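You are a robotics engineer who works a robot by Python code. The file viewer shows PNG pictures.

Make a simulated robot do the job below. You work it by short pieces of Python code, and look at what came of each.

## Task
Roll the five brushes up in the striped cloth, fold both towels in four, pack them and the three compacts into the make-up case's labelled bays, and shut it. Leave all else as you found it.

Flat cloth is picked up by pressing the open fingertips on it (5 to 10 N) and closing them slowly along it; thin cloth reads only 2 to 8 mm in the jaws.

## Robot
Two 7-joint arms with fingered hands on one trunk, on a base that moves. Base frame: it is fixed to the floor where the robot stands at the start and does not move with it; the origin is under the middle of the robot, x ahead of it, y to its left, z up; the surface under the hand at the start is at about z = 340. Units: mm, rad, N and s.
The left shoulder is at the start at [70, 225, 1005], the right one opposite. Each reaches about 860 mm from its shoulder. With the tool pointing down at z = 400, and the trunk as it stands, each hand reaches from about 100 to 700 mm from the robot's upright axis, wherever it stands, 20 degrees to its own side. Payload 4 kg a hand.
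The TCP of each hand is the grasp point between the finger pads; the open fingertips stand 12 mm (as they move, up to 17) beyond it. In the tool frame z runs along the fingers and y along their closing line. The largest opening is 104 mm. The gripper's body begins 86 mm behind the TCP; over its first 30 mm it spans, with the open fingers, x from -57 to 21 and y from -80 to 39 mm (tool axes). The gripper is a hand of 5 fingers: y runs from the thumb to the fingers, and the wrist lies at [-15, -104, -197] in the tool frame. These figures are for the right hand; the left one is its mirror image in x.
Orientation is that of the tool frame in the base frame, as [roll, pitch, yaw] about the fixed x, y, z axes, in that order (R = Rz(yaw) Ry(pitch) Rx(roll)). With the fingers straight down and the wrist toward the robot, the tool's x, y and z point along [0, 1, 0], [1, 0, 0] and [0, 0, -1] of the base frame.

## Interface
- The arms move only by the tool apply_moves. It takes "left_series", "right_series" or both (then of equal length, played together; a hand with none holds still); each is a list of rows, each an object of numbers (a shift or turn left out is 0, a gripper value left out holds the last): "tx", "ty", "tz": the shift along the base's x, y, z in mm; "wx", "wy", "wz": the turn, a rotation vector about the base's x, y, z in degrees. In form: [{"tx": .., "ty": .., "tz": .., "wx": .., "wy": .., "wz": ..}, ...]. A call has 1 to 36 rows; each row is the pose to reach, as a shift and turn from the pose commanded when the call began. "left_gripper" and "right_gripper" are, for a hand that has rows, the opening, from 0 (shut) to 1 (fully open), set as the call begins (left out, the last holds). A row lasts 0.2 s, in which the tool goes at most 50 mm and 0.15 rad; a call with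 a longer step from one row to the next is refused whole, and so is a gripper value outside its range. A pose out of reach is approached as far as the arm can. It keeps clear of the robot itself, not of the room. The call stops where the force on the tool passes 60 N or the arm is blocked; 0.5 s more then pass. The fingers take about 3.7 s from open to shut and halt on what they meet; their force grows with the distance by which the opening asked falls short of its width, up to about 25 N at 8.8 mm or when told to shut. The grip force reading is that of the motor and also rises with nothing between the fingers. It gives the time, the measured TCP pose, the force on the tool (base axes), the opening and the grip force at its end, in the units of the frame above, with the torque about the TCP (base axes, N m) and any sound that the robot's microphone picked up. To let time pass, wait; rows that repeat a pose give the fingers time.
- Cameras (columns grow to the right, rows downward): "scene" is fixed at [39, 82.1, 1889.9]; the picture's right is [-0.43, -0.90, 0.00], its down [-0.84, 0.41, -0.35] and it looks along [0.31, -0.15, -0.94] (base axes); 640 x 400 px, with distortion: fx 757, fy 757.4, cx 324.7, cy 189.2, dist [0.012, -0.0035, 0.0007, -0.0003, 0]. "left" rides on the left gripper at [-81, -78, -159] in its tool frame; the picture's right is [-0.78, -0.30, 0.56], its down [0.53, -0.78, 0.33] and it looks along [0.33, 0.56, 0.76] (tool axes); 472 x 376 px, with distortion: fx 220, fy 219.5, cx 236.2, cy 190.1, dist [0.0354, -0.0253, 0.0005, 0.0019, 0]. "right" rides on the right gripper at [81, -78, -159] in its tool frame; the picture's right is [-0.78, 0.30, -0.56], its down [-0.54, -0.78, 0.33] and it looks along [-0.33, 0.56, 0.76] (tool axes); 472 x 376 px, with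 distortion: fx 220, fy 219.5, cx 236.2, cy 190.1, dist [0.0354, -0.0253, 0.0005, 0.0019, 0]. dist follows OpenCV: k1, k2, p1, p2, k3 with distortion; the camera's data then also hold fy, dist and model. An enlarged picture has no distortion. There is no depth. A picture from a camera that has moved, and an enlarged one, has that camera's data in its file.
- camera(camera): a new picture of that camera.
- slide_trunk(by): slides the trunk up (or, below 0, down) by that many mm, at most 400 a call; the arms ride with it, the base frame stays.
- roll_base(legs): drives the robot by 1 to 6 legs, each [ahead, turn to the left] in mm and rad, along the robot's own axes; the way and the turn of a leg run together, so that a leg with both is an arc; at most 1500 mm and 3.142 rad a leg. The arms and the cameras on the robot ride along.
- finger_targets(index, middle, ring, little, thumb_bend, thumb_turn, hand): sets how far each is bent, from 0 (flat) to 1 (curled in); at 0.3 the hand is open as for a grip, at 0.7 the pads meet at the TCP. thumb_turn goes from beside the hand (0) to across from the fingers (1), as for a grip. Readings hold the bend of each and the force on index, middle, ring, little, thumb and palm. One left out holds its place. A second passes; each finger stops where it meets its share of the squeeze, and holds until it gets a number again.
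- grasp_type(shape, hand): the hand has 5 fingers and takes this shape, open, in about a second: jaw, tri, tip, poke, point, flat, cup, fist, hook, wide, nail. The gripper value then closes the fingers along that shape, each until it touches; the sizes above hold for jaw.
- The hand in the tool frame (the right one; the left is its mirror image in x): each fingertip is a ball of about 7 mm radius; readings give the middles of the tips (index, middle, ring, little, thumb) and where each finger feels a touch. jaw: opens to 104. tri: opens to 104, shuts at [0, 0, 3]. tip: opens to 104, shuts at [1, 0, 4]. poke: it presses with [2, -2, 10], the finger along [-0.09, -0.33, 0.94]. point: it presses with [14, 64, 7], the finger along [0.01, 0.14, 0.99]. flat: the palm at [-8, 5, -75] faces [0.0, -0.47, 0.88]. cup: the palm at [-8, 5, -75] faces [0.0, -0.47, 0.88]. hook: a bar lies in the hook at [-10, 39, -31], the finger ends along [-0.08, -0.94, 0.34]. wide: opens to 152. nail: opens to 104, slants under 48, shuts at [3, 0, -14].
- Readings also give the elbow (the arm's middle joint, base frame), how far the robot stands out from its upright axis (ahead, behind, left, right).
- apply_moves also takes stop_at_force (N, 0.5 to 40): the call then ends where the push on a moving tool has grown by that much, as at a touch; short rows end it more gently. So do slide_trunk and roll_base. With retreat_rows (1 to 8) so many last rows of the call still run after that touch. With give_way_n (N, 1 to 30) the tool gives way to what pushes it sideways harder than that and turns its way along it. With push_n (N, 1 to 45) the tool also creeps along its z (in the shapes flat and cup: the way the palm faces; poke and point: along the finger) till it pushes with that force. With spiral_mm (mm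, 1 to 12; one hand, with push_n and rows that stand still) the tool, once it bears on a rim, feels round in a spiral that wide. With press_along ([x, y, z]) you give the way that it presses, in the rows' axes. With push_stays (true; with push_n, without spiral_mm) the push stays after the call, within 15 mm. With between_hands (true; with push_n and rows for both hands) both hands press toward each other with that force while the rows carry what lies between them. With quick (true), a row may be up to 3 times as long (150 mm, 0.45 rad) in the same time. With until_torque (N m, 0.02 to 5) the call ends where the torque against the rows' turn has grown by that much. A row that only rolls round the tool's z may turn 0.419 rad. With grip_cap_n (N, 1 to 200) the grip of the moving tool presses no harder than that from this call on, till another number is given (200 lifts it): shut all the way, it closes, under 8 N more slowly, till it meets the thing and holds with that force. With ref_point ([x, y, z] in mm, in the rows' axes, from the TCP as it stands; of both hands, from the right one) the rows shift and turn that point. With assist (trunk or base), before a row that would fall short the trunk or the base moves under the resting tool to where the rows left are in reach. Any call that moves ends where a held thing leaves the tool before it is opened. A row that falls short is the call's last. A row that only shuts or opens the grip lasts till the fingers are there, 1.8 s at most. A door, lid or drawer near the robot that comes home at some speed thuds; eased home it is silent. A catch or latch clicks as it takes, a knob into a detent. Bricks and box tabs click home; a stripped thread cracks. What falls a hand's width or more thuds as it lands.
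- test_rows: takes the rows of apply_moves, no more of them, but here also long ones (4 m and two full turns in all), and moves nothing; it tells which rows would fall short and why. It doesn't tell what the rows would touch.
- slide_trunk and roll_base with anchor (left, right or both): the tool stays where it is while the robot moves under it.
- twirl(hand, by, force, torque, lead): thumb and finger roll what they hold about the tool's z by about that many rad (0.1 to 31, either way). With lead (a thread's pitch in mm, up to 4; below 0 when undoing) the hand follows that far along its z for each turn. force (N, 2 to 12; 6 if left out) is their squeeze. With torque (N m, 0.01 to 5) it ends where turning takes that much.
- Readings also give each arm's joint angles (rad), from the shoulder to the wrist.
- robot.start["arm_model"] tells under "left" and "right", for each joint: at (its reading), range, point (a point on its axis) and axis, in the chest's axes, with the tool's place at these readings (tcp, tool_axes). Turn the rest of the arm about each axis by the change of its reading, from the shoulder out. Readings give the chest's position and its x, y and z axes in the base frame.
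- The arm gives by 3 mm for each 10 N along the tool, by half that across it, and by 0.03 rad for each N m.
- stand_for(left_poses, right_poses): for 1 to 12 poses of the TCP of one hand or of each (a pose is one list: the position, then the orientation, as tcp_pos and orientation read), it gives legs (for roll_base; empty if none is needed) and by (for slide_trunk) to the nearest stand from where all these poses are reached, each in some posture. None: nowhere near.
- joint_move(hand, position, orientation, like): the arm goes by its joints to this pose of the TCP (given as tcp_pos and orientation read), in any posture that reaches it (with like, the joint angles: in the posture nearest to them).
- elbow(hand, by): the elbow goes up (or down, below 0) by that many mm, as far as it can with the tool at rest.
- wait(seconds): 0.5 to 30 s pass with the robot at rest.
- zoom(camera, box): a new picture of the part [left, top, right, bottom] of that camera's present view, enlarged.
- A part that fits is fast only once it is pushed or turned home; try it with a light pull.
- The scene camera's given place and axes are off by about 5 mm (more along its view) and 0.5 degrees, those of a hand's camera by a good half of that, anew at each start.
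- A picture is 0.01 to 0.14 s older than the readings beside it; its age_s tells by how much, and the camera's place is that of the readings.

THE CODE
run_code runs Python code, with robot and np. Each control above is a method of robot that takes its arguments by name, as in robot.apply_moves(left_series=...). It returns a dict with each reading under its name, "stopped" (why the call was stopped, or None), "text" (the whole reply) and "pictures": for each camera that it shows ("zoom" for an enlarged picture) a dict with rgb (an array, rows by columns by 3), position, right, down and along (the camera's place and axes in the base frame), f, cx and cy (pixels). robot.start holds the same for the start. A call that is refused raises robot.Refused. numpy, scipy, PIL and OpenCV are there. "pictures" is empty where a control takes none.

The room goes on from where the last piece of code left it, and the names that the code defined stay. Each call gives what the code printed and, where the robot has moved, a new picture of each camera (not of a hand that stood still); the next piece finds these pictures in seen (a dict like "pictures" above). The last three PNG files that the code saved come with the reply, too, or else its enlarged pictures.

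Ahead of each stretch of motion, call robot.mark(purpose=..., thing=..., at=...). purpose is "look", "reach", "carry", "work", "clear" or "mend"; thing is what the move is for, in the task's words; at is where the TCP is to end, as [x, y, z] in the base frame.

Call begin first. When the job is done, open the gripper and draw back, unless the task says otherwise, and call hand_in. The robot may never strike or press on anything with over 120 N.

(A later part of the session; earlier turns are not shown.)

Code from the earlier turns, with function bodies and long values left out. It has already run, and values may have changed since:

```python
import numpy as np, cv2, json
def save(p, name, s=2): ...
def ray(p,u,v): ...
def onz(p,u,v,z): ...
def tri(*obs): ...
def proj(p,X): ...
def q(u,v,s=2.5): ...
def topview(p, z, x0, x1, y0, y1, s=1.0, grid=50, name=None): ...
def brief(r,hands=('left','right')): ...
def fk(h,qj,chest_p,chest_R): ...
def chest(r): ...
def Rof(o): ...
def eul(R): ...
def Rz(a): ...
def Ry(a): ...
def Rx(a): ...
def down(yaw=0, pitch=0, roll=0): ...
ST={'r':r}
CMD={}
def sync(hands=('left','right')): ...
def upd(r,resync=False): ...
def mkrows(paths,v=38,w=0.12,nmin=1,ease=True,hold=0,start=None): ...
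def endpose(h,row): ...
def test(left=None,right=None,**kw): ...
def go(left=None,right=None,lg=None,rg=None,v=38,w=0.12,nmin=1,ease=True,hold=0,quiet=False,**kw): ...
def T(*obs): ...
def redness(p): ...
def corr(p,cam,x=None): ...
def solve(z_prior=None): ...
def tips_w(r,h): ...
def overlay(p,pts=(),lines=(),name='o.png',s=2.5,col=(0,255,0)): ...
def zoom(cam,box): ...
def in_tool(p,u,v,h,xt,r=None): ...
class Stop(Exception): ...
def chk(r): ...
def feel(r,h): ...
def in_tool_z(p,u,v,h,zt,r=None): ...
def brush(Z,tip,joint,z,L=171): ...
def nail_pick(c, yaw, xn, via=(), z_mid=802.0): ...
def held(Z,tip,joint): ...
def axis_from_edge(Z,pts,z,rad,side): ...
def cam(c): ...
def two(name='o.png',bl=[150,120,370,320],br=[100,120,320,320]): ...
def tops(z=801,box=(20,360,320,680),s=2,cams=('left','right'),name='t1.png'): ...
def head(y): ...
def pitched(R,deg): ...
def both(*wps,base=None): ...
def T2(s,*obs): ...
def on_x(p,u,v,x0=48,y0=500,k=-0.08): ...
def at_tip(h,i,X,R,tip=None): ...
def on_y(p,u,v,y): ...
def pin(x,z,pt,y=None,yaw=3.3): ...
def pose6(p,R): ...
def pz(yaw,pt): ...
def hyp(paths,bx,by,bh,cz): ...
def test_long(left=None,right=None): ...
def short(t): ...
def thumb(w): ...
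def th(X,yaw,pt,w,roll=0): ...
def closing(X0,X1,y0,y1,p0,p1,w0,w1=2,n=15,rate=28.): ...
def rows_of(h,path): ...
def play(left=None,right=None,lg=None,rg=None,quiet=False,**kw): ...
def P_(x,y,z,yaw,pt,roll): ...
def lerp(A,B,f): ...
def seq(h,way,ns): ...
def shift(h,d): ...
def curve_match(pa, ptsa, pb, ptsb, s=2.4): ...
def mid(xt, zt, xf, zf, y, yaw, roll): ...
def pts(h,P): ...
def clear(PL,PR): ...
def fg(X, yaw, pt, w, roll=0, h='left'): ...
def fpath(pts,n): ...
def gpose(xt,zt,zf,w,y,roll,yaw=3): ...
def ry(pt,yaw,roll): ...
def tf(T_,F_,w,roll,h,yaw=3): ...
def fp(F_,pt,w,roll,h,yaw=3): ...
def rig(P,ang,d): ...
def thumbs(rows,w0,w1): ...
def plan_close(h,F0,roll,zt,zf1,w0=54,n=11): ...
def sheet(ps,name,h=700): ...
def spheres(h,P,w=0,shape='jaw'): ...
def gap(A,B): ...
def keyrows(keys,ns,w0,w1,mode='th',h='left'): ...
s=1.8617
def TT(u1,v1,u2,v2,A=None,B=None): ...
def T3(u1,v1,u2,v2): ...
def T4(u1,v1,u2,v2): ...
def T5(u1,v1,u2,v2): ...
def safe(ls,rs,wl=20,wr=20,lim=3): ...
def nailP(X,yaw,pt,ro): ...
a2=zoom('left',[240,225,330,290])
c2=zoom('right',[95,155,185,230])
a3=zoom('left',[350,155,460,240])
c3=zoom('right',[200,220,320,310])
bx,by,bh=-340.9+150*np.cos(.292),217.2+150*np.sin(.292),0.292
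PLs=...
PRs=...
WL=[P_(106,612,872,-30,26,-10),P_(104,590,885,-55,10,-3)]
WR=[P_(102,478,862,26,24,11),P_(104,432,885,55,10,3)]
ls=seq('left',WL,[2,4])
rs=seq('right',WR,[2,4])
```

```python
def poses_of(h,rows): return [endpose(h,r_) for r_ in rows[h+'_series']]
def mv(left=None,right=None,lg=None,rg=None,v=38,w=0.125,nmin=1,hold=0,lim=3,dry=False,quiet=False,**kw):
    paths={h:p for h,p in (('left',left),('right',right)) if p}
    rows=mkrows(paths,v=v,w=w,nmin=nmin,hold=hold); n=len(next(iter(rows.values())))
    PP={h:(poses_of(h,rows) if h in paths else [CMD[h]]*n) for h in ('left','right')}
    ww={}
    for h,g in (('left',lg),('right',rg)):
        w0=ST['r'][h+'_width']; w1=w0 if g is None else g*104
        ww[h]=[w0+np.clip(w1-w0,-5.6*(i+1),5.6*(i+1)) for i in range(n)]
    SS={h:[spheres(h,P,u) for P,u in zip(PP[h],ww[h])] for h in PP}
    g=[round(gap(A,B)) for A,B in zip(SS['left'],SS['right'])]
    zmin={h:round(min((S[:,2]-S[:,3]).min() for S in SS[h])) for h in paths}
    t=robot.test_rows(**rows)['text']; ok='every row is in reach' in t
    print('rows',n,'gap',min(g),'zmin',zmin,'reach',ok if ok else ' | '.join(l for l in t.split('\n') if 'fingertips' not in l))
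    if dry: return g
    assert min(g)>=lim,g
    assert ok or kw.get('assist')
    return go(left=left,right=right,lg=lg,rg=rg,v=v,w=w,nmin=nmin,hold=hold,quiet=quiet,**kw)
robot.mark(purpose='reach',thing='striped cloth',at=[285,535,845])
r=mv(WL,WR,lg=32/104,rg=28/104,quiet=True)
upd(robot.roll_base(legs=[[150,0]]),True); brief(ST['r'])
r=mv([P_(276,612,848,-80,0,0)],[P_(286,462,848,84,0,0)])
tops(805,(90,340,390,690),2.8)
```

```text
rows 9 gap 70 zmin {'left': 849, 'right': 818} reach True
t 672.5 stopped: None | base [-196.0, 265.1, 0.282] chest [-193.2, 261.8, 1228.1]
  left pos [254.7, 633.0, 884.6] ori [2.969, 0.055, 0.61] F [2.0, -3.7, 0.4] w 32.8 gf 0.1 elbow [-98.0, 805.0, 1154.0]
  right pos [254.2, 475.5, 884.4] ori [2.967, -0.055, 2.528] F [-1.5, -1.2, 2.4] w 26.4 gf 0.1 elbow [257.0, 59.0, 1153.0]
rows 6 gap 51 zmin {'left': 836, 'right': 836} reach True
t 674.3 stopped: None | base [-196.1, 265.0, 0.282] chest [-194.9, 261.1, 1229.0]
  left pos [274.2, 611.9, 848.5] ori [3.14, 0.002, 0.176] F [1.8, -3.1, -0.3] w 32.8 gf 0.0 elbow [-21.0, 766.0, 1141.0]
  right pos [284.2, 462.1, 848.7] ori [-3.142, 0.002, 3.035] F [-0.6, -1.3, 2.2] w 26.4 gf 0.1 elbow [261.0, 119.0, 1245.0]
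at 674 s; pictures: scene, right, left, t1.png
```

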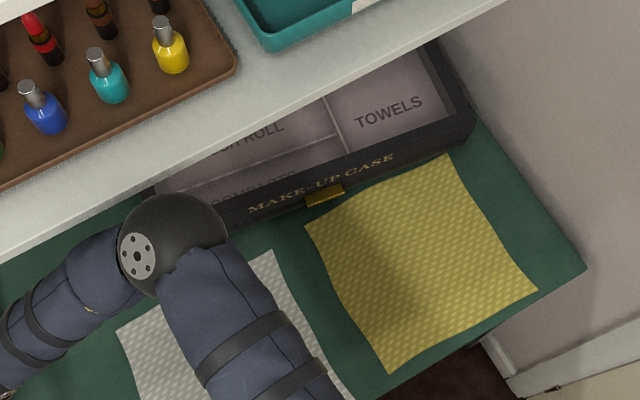

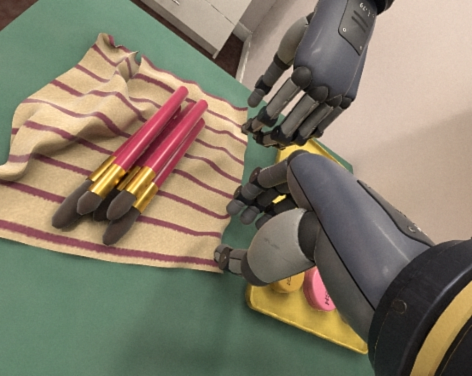

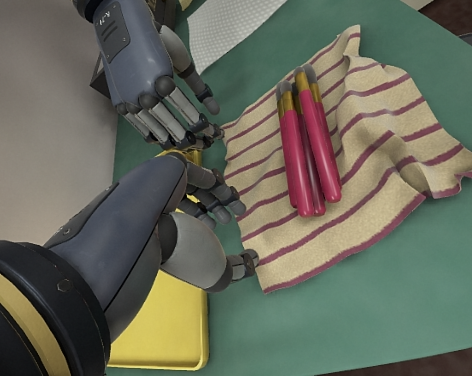

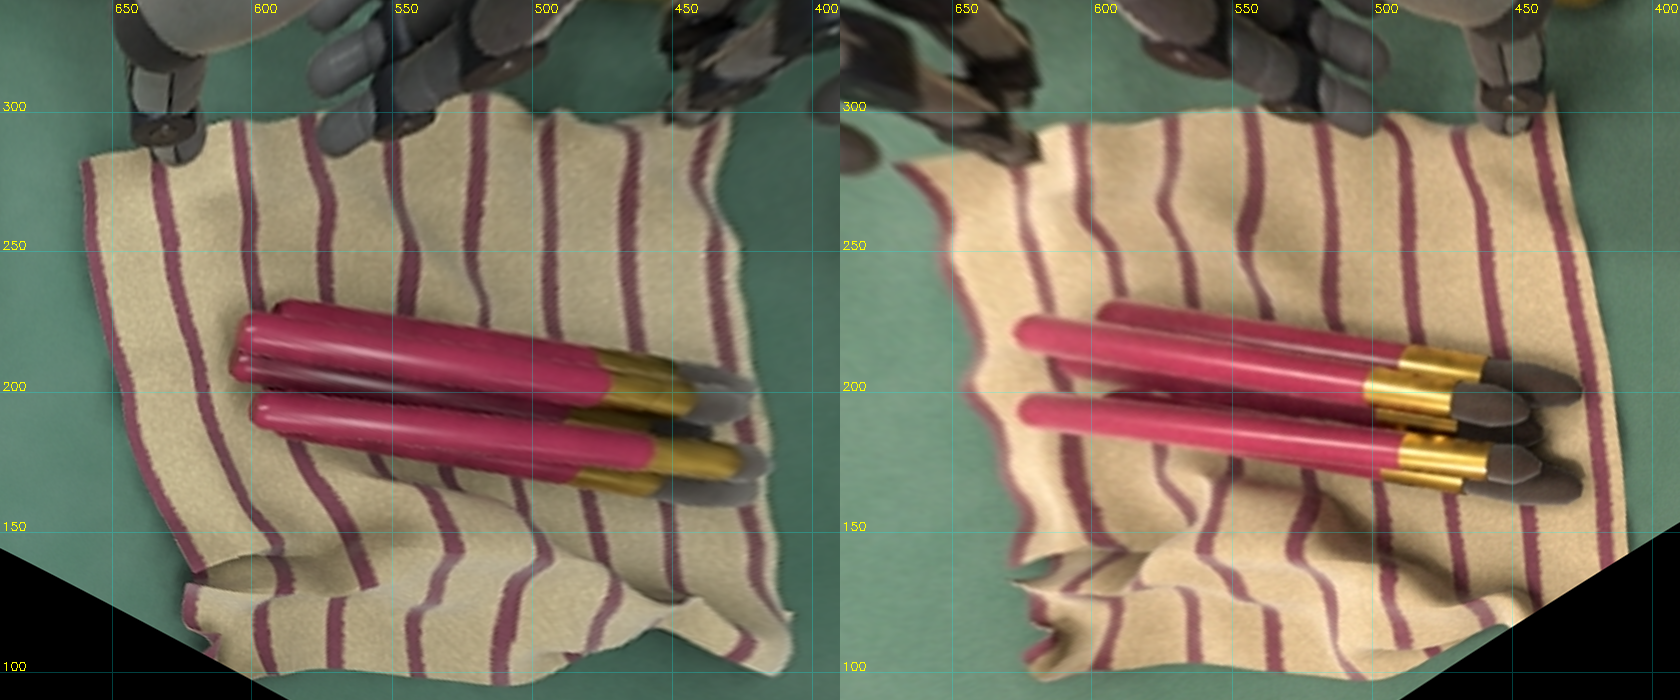

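```python
robot.mark(purpose='reach',thing='striped cloth',at=[285,535,812])
r=robot.elbow(hand='right',by=-110); upd(r,True); brief(r)
print(r['right_joint angles'])
a=zoom('left',[205,100,325,300]); c=zoom('right',[170,100,290,300])
print(sheet([a,c],'z1.png'))
```

```text
t 675.8 stopped: None | base [-196.1, 265.0, 0.282] chest [-194.9, 261.1, 1229.0]
  left pos [274.4, 611.8, 848.7] ori [3.14, 0.002, 0.178] F [1.8, -4.0, -1.0] w 32.8 gf 0.1 elbow [-21.0, 766.0, 1141.0]
  right pos [284.4, 461.6, 848.6] ori [-3.142, 0.002, 3.035] F [-0.7, -0.3, 1.7] w 26.4 gf 0.1 elbow [252.0, 61.0, 1135.0]
[1.281, 0.346, -1.74, 1.517, 1.248, -0.651, 0.086]
([1.8617021276595744, 1.8617021276595744], [878, 878])
at 676 s; pictures: scene, z1.png
```

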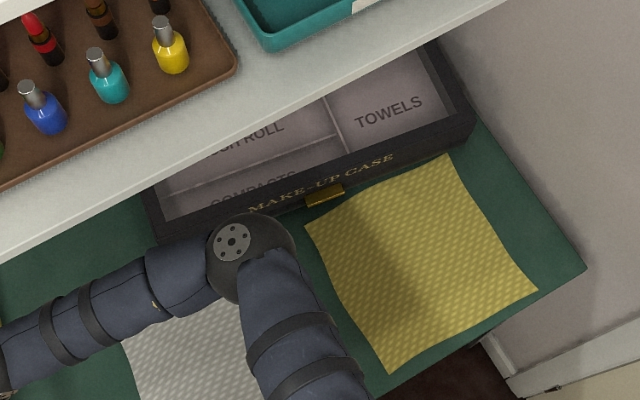

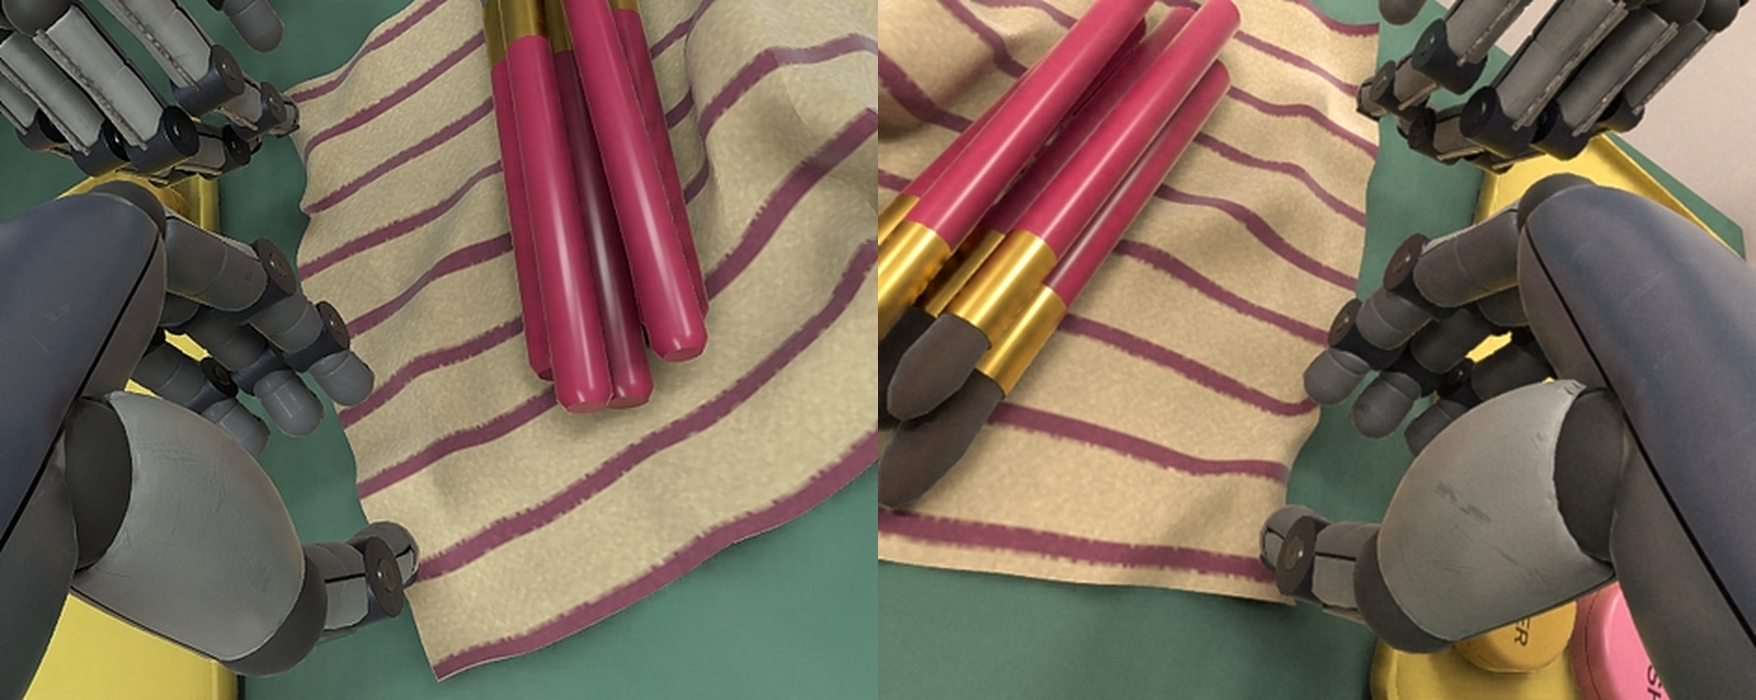

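```python
r=mv([P_(281,611,812.5,-80,0.8,0)],[P_(288,465,812.5,84,0.8,0)],v=14)
print(tips_w(r,'left')[[0,1,4]],tips_w(r,'right')[[0,1,4]])
r=play(left=[CMD['left']]*2,right=[CMD['right']]*2,push_n=5.5,quiet=True)
r=play(left=[CMD['left']]*9,right=[CMD['right']]*9,lg=0,rg=0,grip_cap_n=20,push_n=5.5)
a=zoom('left',[190,150,340,310]); c=zoom('right',[130,150,280,310])
print(sheet([a,c],'z1.png'))
```

```text
rows 5 gap 47 zmin {'left': 801, 'right': 801} reach True
t 677.2 stopped: None | base [-196.1, 265.0, 0.282] chest [-195.0, 260.8, 1229.0]
  left pos [281.2, 610.3, 812.6] ori [3.128, -0.002, 0.171] F [3.0, -3.1, 0.0] w 32.8 gf 0.0 elbow [-11.0, 751.0, 1121.0]
  right pos [288.1, 464.8, 813.0] ori [3.124, -0.004, 3.035] F [1.0, -0.1, 4.4] w 26.4 gf 0.1 elbow [245.0, 67.0, 1113.0]
[[279.5 586.7 808.9]
 [296.6 590.  809.6]
 [276.6 633.8 808.7]] [[285.1 486.6 809.7]
 [301.7 483.9 808.6]
 [286.1 444.1 809.2]]
t 681.1 stopped: stopped in row 2 (left hand): the held thing left the tool; the commanded pose is now the measured one | base [-196.1, 265.0, 0.284] chest [-195.3, 260.8, 1228.9]
  left pos [282.4, 609.7, 811.0] ori [3.128, -0.002, 0.173] F [2.3, -4.2, 0.5] w 0.0 gf 20.1 elbow [-9.0, 750.0, 1119.0]
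  right pos [287.7, 466.1, 812.4] ori [3.122, -0.003, 3.037] F [-1.0, -1.6, 2.1] w 2.2 gf 20.6 elbow [245.0, 68.0, 1112.0]
([1.8617021276595744, 1.8617021276595744], [878, 878])
at 681 s; pictures: scene, right, left, z1.png
```

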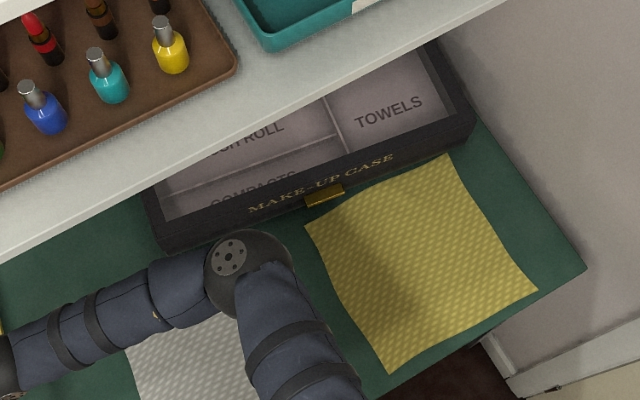

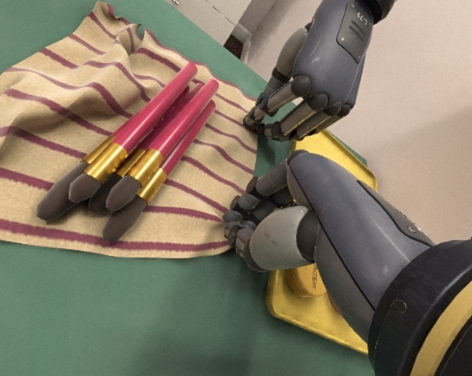

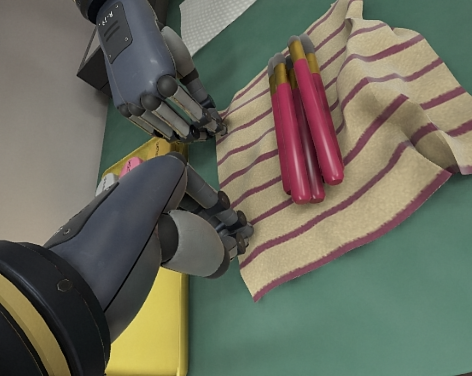

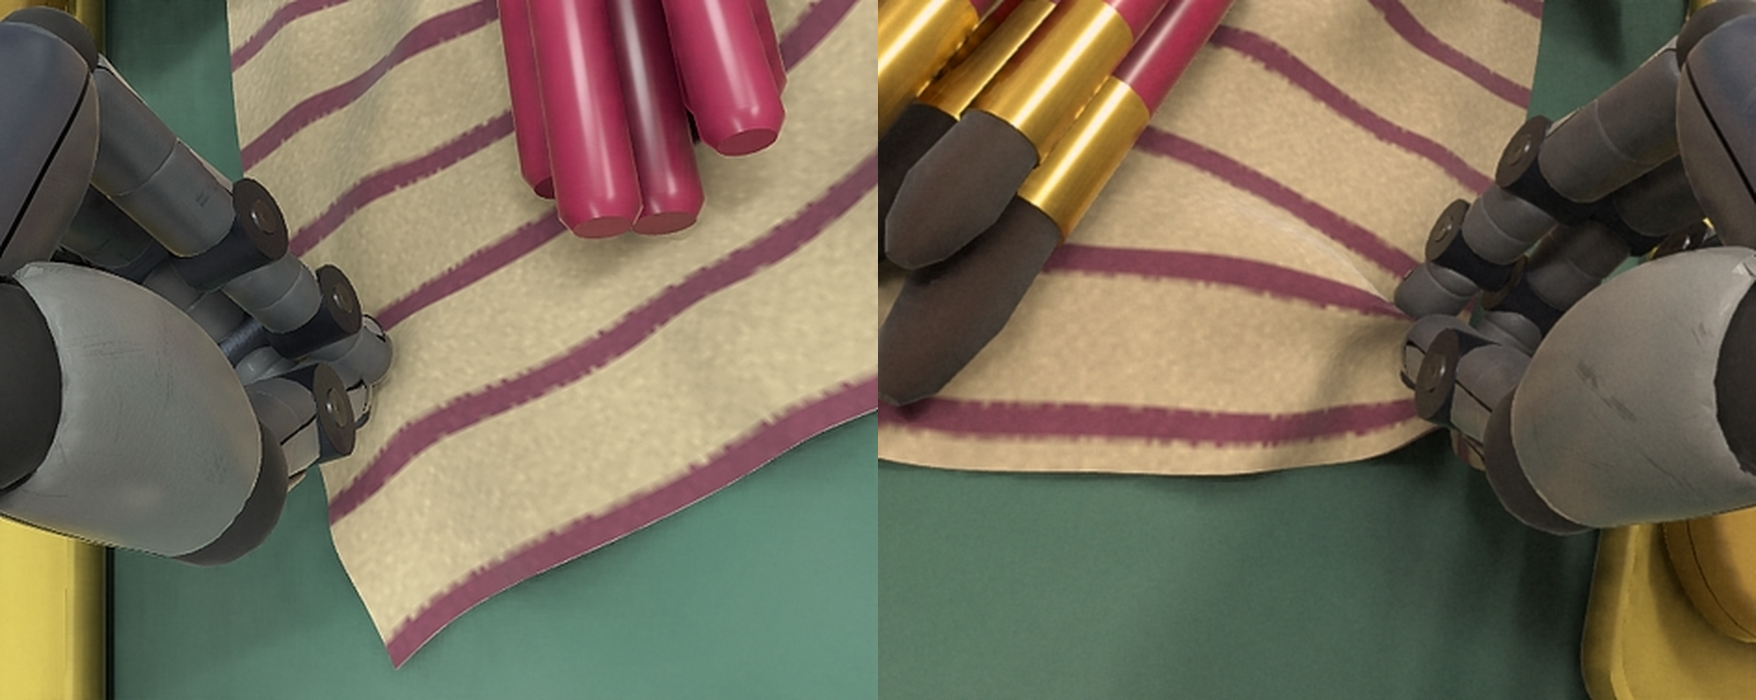

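```python
robot.mark(purpose='mend',thing='striped cloth',at=[280,614,810])
sync(['left'])
up=P_(280,615,817,-80,0.8,0)
r=play(left=seq('left',[up,up],[2,4]),lg=35/104,quiet=True); print(r['left_contact_force'],r['left_width'])
r=play(left=seq('left',[P_(280,615,810,-80,0.8,0)],[2])+[P_(280,615,810,-80,0.8,0)]*3,push_n=6); print(tips_w(r,'left')[[0,1,4]]); feel(r,'left')
print(r['text'][:200])
```

```text
[2.4, -2.8, -0.2] 35.9
t 683.8 stopped: None | base [-196.1, 265.0, 0.284] chest [-195.9, 260.4, 1229.0]
  left pos [280.5, 615.4, 812.5] ori [3.131, -0.003, 0.175] F [1.1, -1.7, 7.7] w 35.0 gf 0.0 elbow [-11.0, 752.0, 1120.0]
[[278.7 590.4 808.9]
 [295.7 593.5 809.2]
 [275.5 639.7 809.1]]
  forces [0.1, 0.0, 0.0, 0.0, 0.8, 0.0] touch [None, None, None, None, [-3.9, -29.9, 11.8]] w 35.0 gf 0.0
t: 683.8
left_tcp_pos: [280.5, 615.4, 812.5]
left_orientation: [3.131, -0.003, 0.175]
left_contact_force: [1.1, -1.7, 7.7]
left_mean force: [1.61, -1.72, 9.61]
left_moment: [0.72, 0.56, -0.13]
left_wi
at 684 s; pictures: scene, left
```

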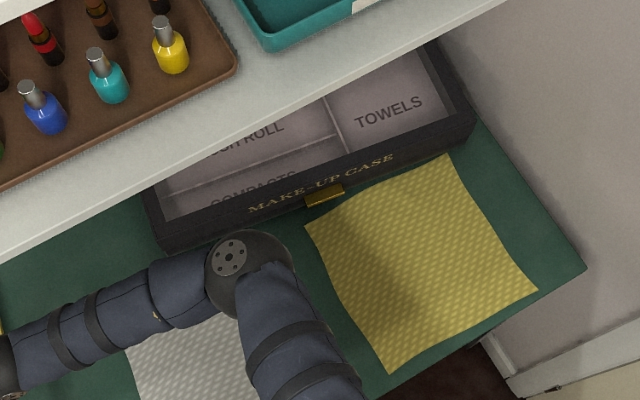

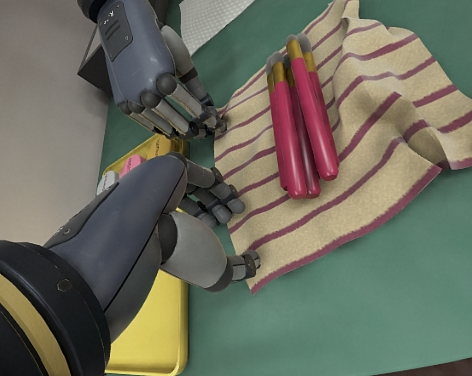

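```python
print(CMD['left'][0],CMD['right'][0])
L0=CMD['left'];R0=CMD['right']
f=[0.15,0.3,0.45,0.6,0.75,0.9,1,1,1]
ls=[(L0[0]+np.array([-1*u,6*u,-2.0*u]),L0[1]) for u in f]; rs=[(R0[0]+np.array([0,16*u,4*u]),R0[1]) for u in f]
print(safe(ls,rs,10,2))
r=play(left=ls,right=rs,lg=0,grip_cap_n=20)
a=zoom('left',[190,150,340,310]); c=zoom('right',[130,90,330,310])
print(sheet([a,c],'z1.png'))
```

```text
[280.5 615.4 812.5] [287.7 466.1 812.4]
57
t 686.1 stopped: None | base [-196.1, 265.0, 0.284] chest [-195.9, 260.9, 1229.0]
  left pos [279.5, 623.7, 811.2] ori [3.131, -0.003, 0.176] F [0.8, 1.9, 8.1] w 0.0 gf 20.2 elbow [-13.0, 753.0, 1120.0]
  right pos [287.5, 481.9, 816.1] ori [3.124, -0.002, 3.035] F [0.3, -2.1, 1.3] w 0.0 gf 19.5 elbow [244.0, 83.0, 1112.0]
([1.8617021276595744, 1.8617021276595744], [878, 878])
at 686 s; pictures: scene, right, left, z1.png
```

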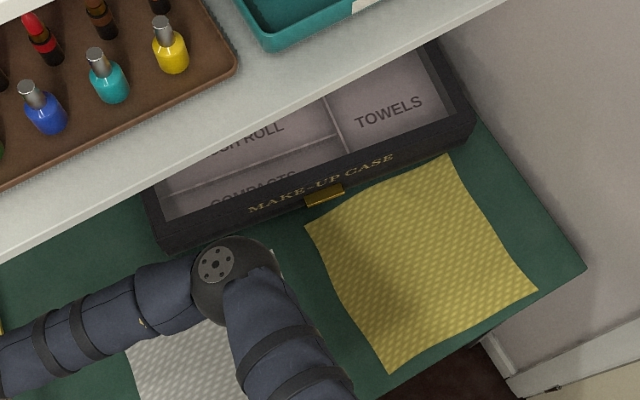

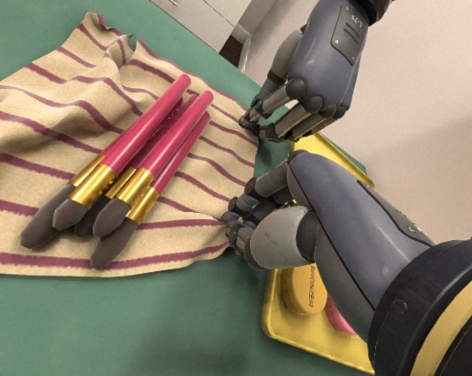

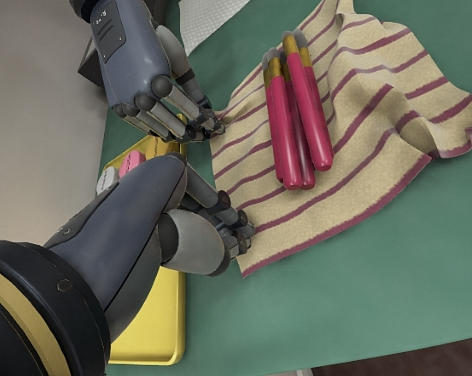

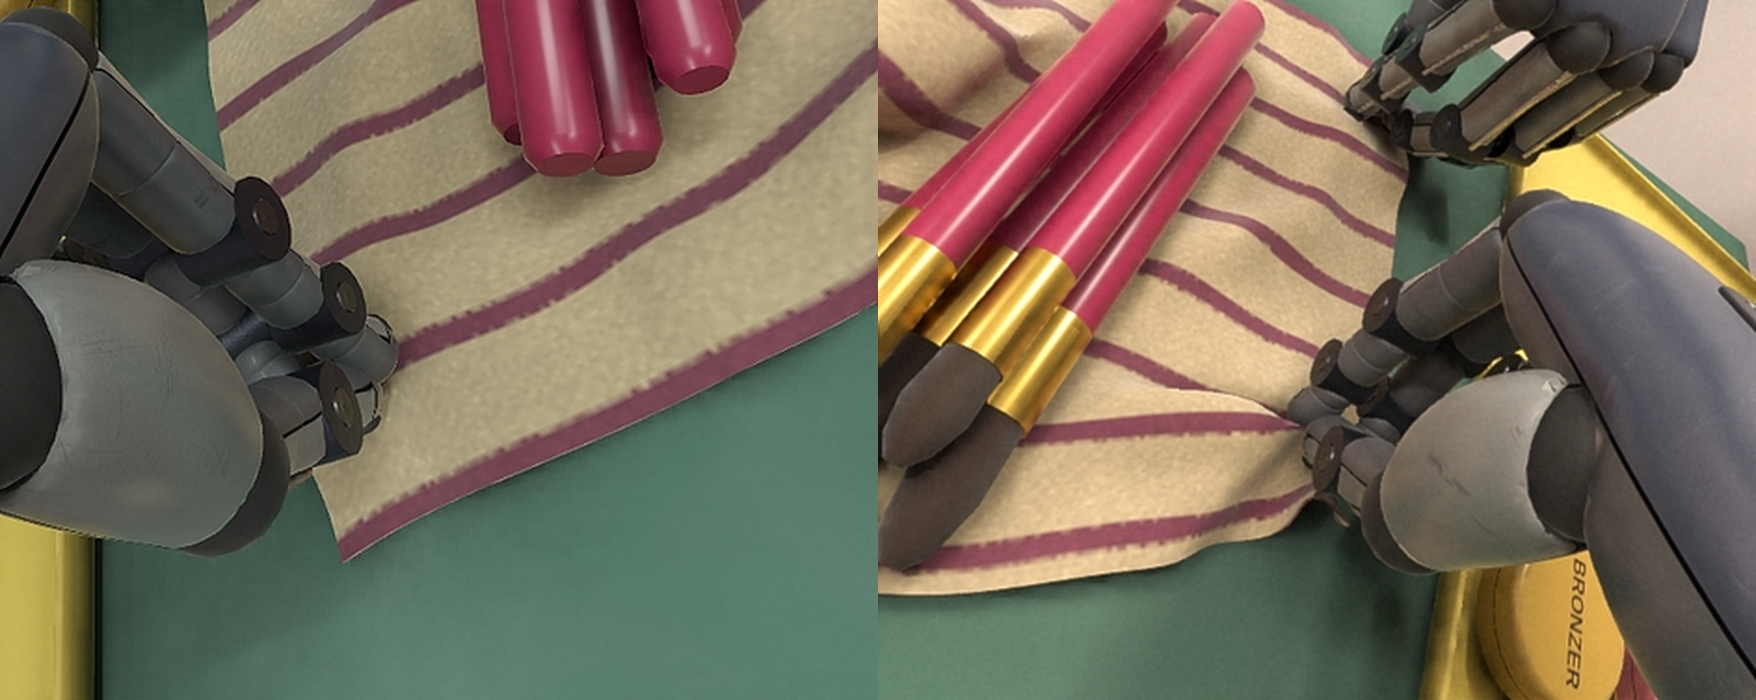

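```python
a=cam('left'); c=cam('right')
print(sheet([a,c],'z1.png'))
ps=tops(801,(20,360,360,720),2.2)
```

```text
([1.8617021276595744, 1.8617021276595744], [878, 878])
at 686 s; pictures: z1.png, t1.png
```

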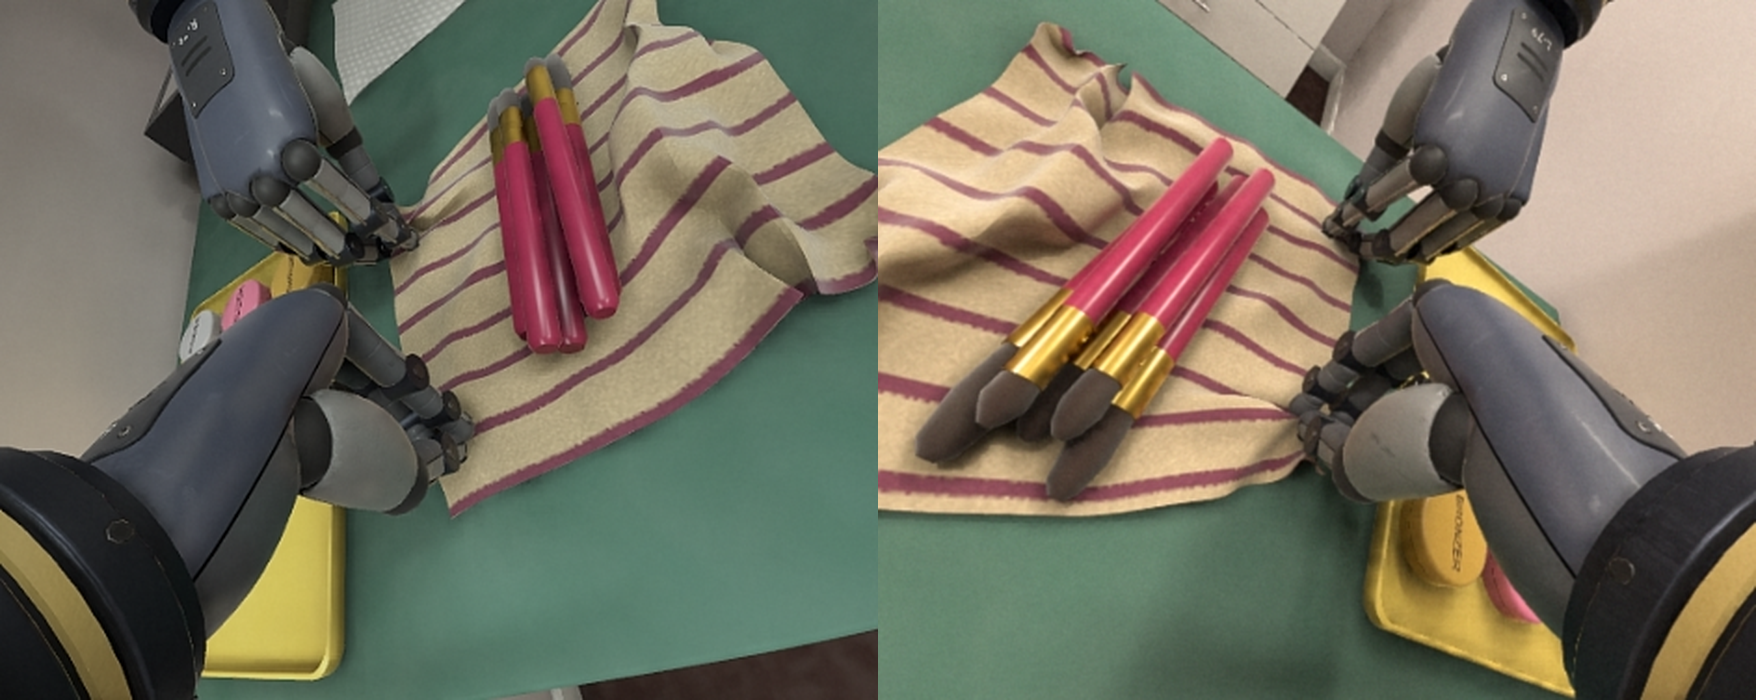

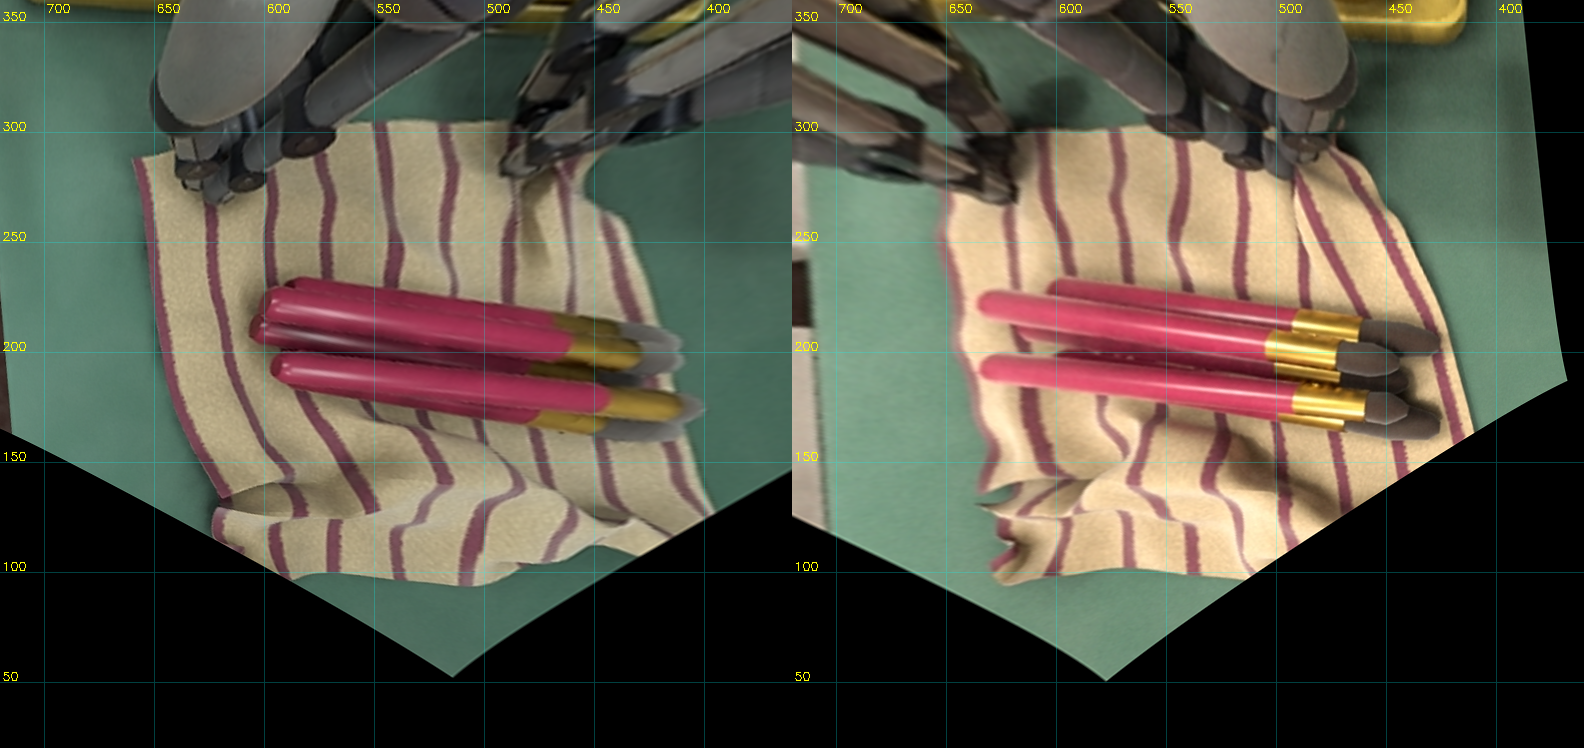

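```python
robot.mark(purpose='mend',thing='striped cloth',at=[275,621,815])
R=down(-80,0,0); Rr=CMD['right'][1]
L=[(np.array([279.5,623,817.]),R)]+[(np.array([279.5-4.5*f,623-2*f,818-2*f]),R) for f in (0.2,0.4,0.6,0.8,1,1)]
Rw=[(np.array([287.7-4*f,482+28*f,816.4+1.5*f]),Rr) for f in (0.0,0.15,0.4,0.65,0.85,1,1)]
print(safe(L,Rw,36,0))
# first row lifts with shut fingers, then they open on the way
r=play(left=L[:1],right=Rw[:1],quiet=True)
r=play(left=L[1:],right=Rw[1:],lg=36/104)
print(tips_w(r,'left').round(1))
a=cam('left'); c=cam('right'); sheet([a,c],'z1.png')
```

```text
20
t 688.5 stopped: None | base [-196.1, 265.0, 0.282] chest [-194.9, 260.9, 1229.0]
  left pos [275.0, 621.2, 812.4] ori [3.135, 0.004, 0.176] F [2.4, -1.3, 0.8] w 35.9 gf 0.1 elbow [-16.0, 756.0, 1122.0]
  right pos [284.1, 509.3, 816.8] ori [3.124, -0.003, 3.035] F [0.8, -1.5, 0.6] w 0.0 gf 19.4 elbow [240.0, 109.0, 1109.0]
[[273.6 596.2 807.9]
 [289.8 598.1 809.3]
 [307.1 601.7 812.9]
 [321.  600.8 824.6]
 [270.2 647.2 809. ]]
at 689 s; pictures: scene, right, left, z1.png
```

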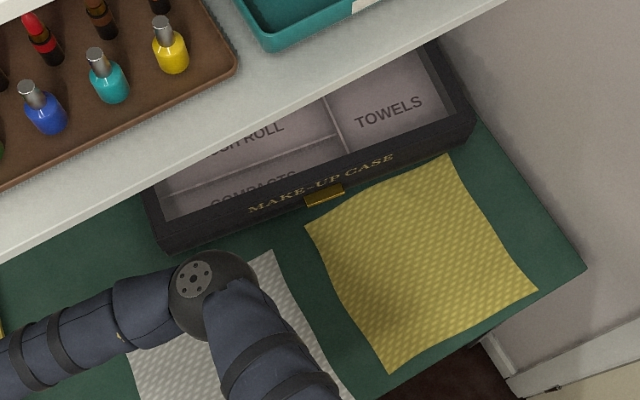

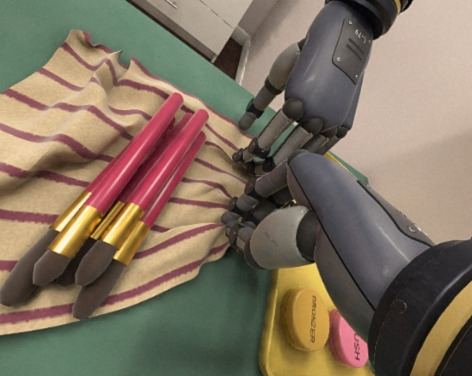

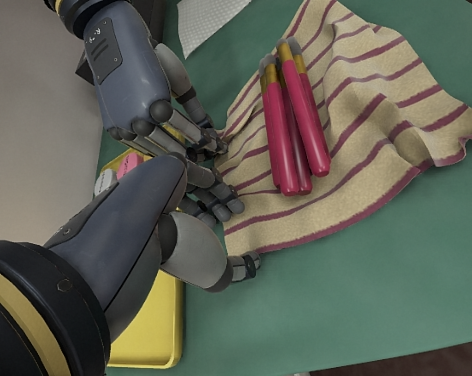

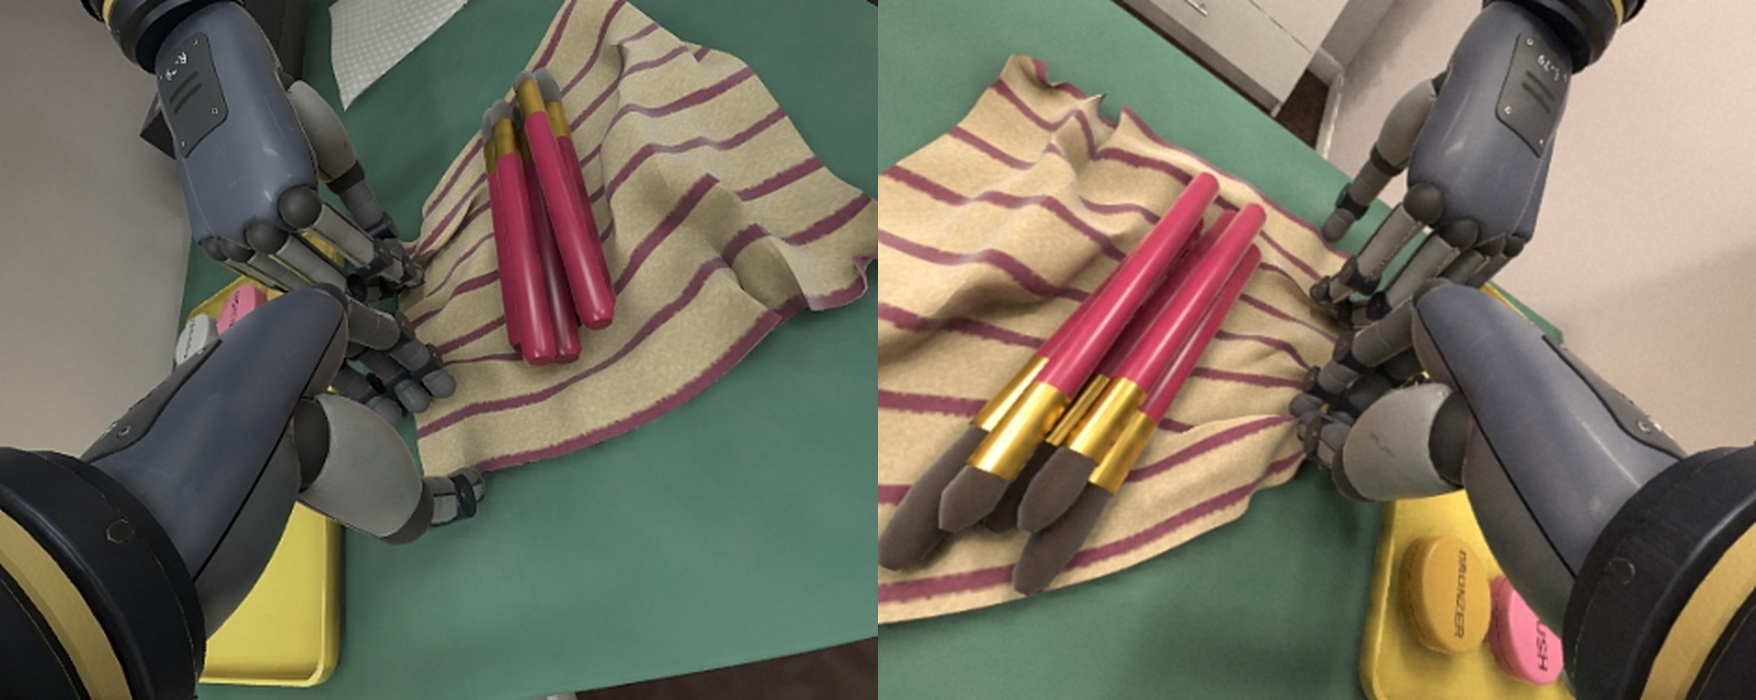

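```python
sync(['left'])
a=zoom('left',[170,150,330,310]); c=zoom('right',[170,70,310,210]); print(sheet([a,c],'z1.png'))
ps=tops(801,(180,360,480,720),3.2)
```

```text
([1.8617021276595744, 1.8617021276595744], [878, 878])
at 689 s; pictures: z1.png, t1.png
```

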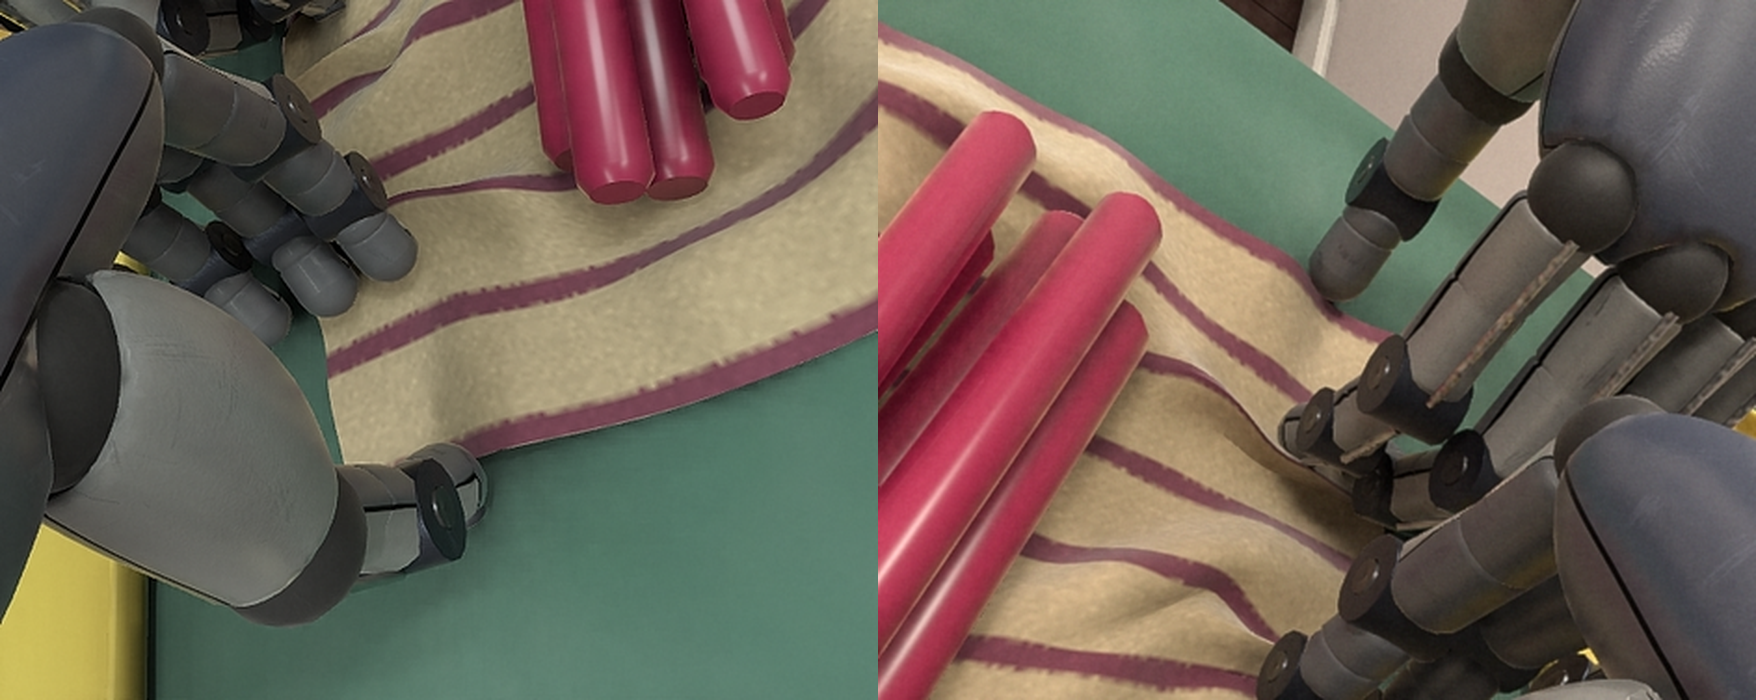

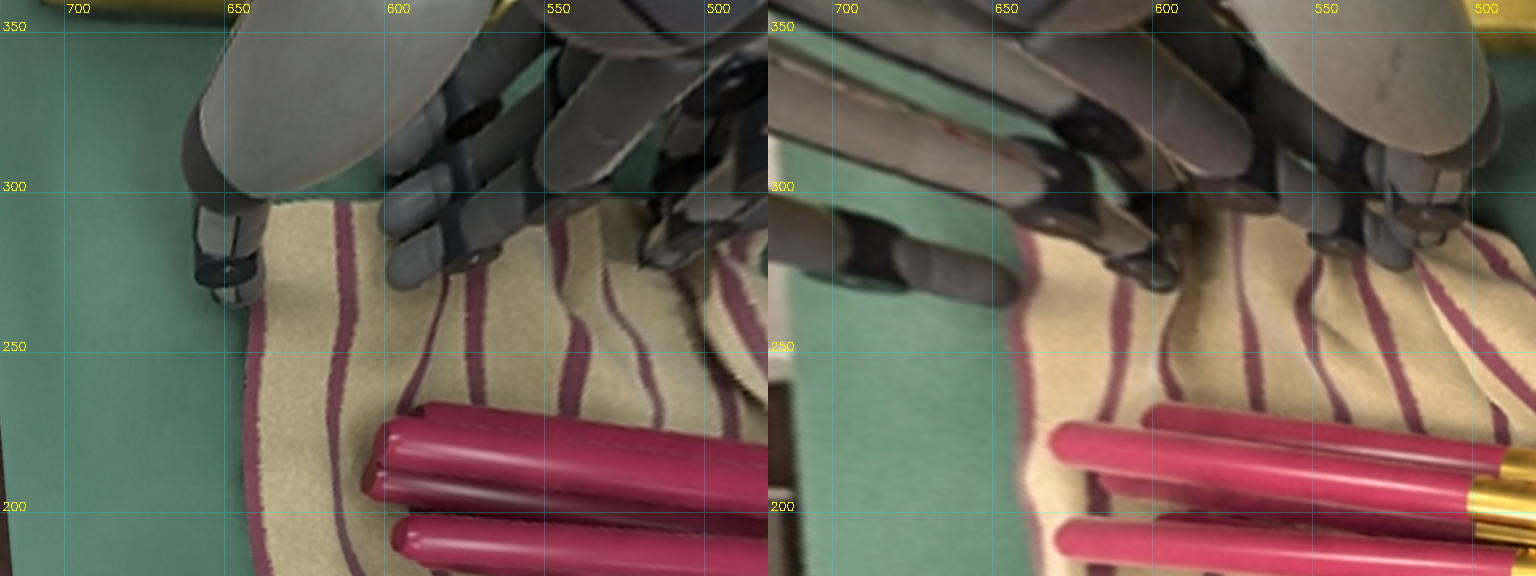

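```python
robot.mark(purpose='reach',thing='striped cloth',at=[274,604,812])
R=down(-80,0,0); Rr=CMD['right'][1]; pr=CMD['right'][0].copy()
L=[(np.array(p,float),R) for p in ([275,621,821],[274.5,616,825],[274,608,825],[274,604,821],[274,603.5,815])]
Rw=[(pr+np.array([0,-10*f,0]),Rr) for f in (0.1,0.4,0.8,1,1)]
print(safe(L,Rw,40,0))
r=play(left=L,right=Rw,lg=40/104)
print(tips_w(r,'left').round(1))
r=play(left=[CMD['left']]*4,push_n=8); feel(r,'left'); print(tips_w(r,'left').round(1))
a=zoom('left',[170,150,330,310]); c=zoom('right',[170,70,310,210]); sheet([a,c],'z1.png')
```

```text
12
t 690.2 stopped: None | base [-196.1, 265.0, 0.282] chest [-194.6, 261.1, 1229.0]
  left pos [273.6, 603.3, 814.6] ori [3.14, 0.0, 0.176] F [2.2, -2.1, 1.0] w 39.6 gf 0.0 elbow [-16.0, 756.0, 1123.0]
  right pos [284.8, 499.7, 816.3] ori [3.124, -0.003, 3.035] F [-1.5, 1.7, 1.2] w 0.0 gf 19.6 elbow [242.0, 99.0, 1109.0]
[[273.  576.1 810.6]
 [289.2 578.9 810.5]
 [305.7 580.7 814. ]
 [320.4 580.8 826.4]
 [268.3 630.6 811.1]]
t 691.5 stopped: None | base [-196.1, 265.0, 0.284] chest [-195.7, 260.6, 1229.0]
  left pos [273.4, 602.9, 812.1] ori [-3.142, -0.003, 0.174] F [-0.2, -1.1, 7.1] w 40.0 gf 0.0 elbow [-16.0, 755.0, 1122.0]
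  forces [0.0, 0.0, 0.1, 0.0, 0.4, 0.1] touch [None, None, None, None, [-4.1, -31.9, 12.8]] w 40.0 gf 0.0
[[272.7 575.7 808.1]
 [289.  578.4 808. ]
 [305.4 580.2 811.6]
 [320.1 580.2 824. ]
 [268.2 630.2 808.6]]
at 692 s; pictures: scene, right, left, z1.png
```

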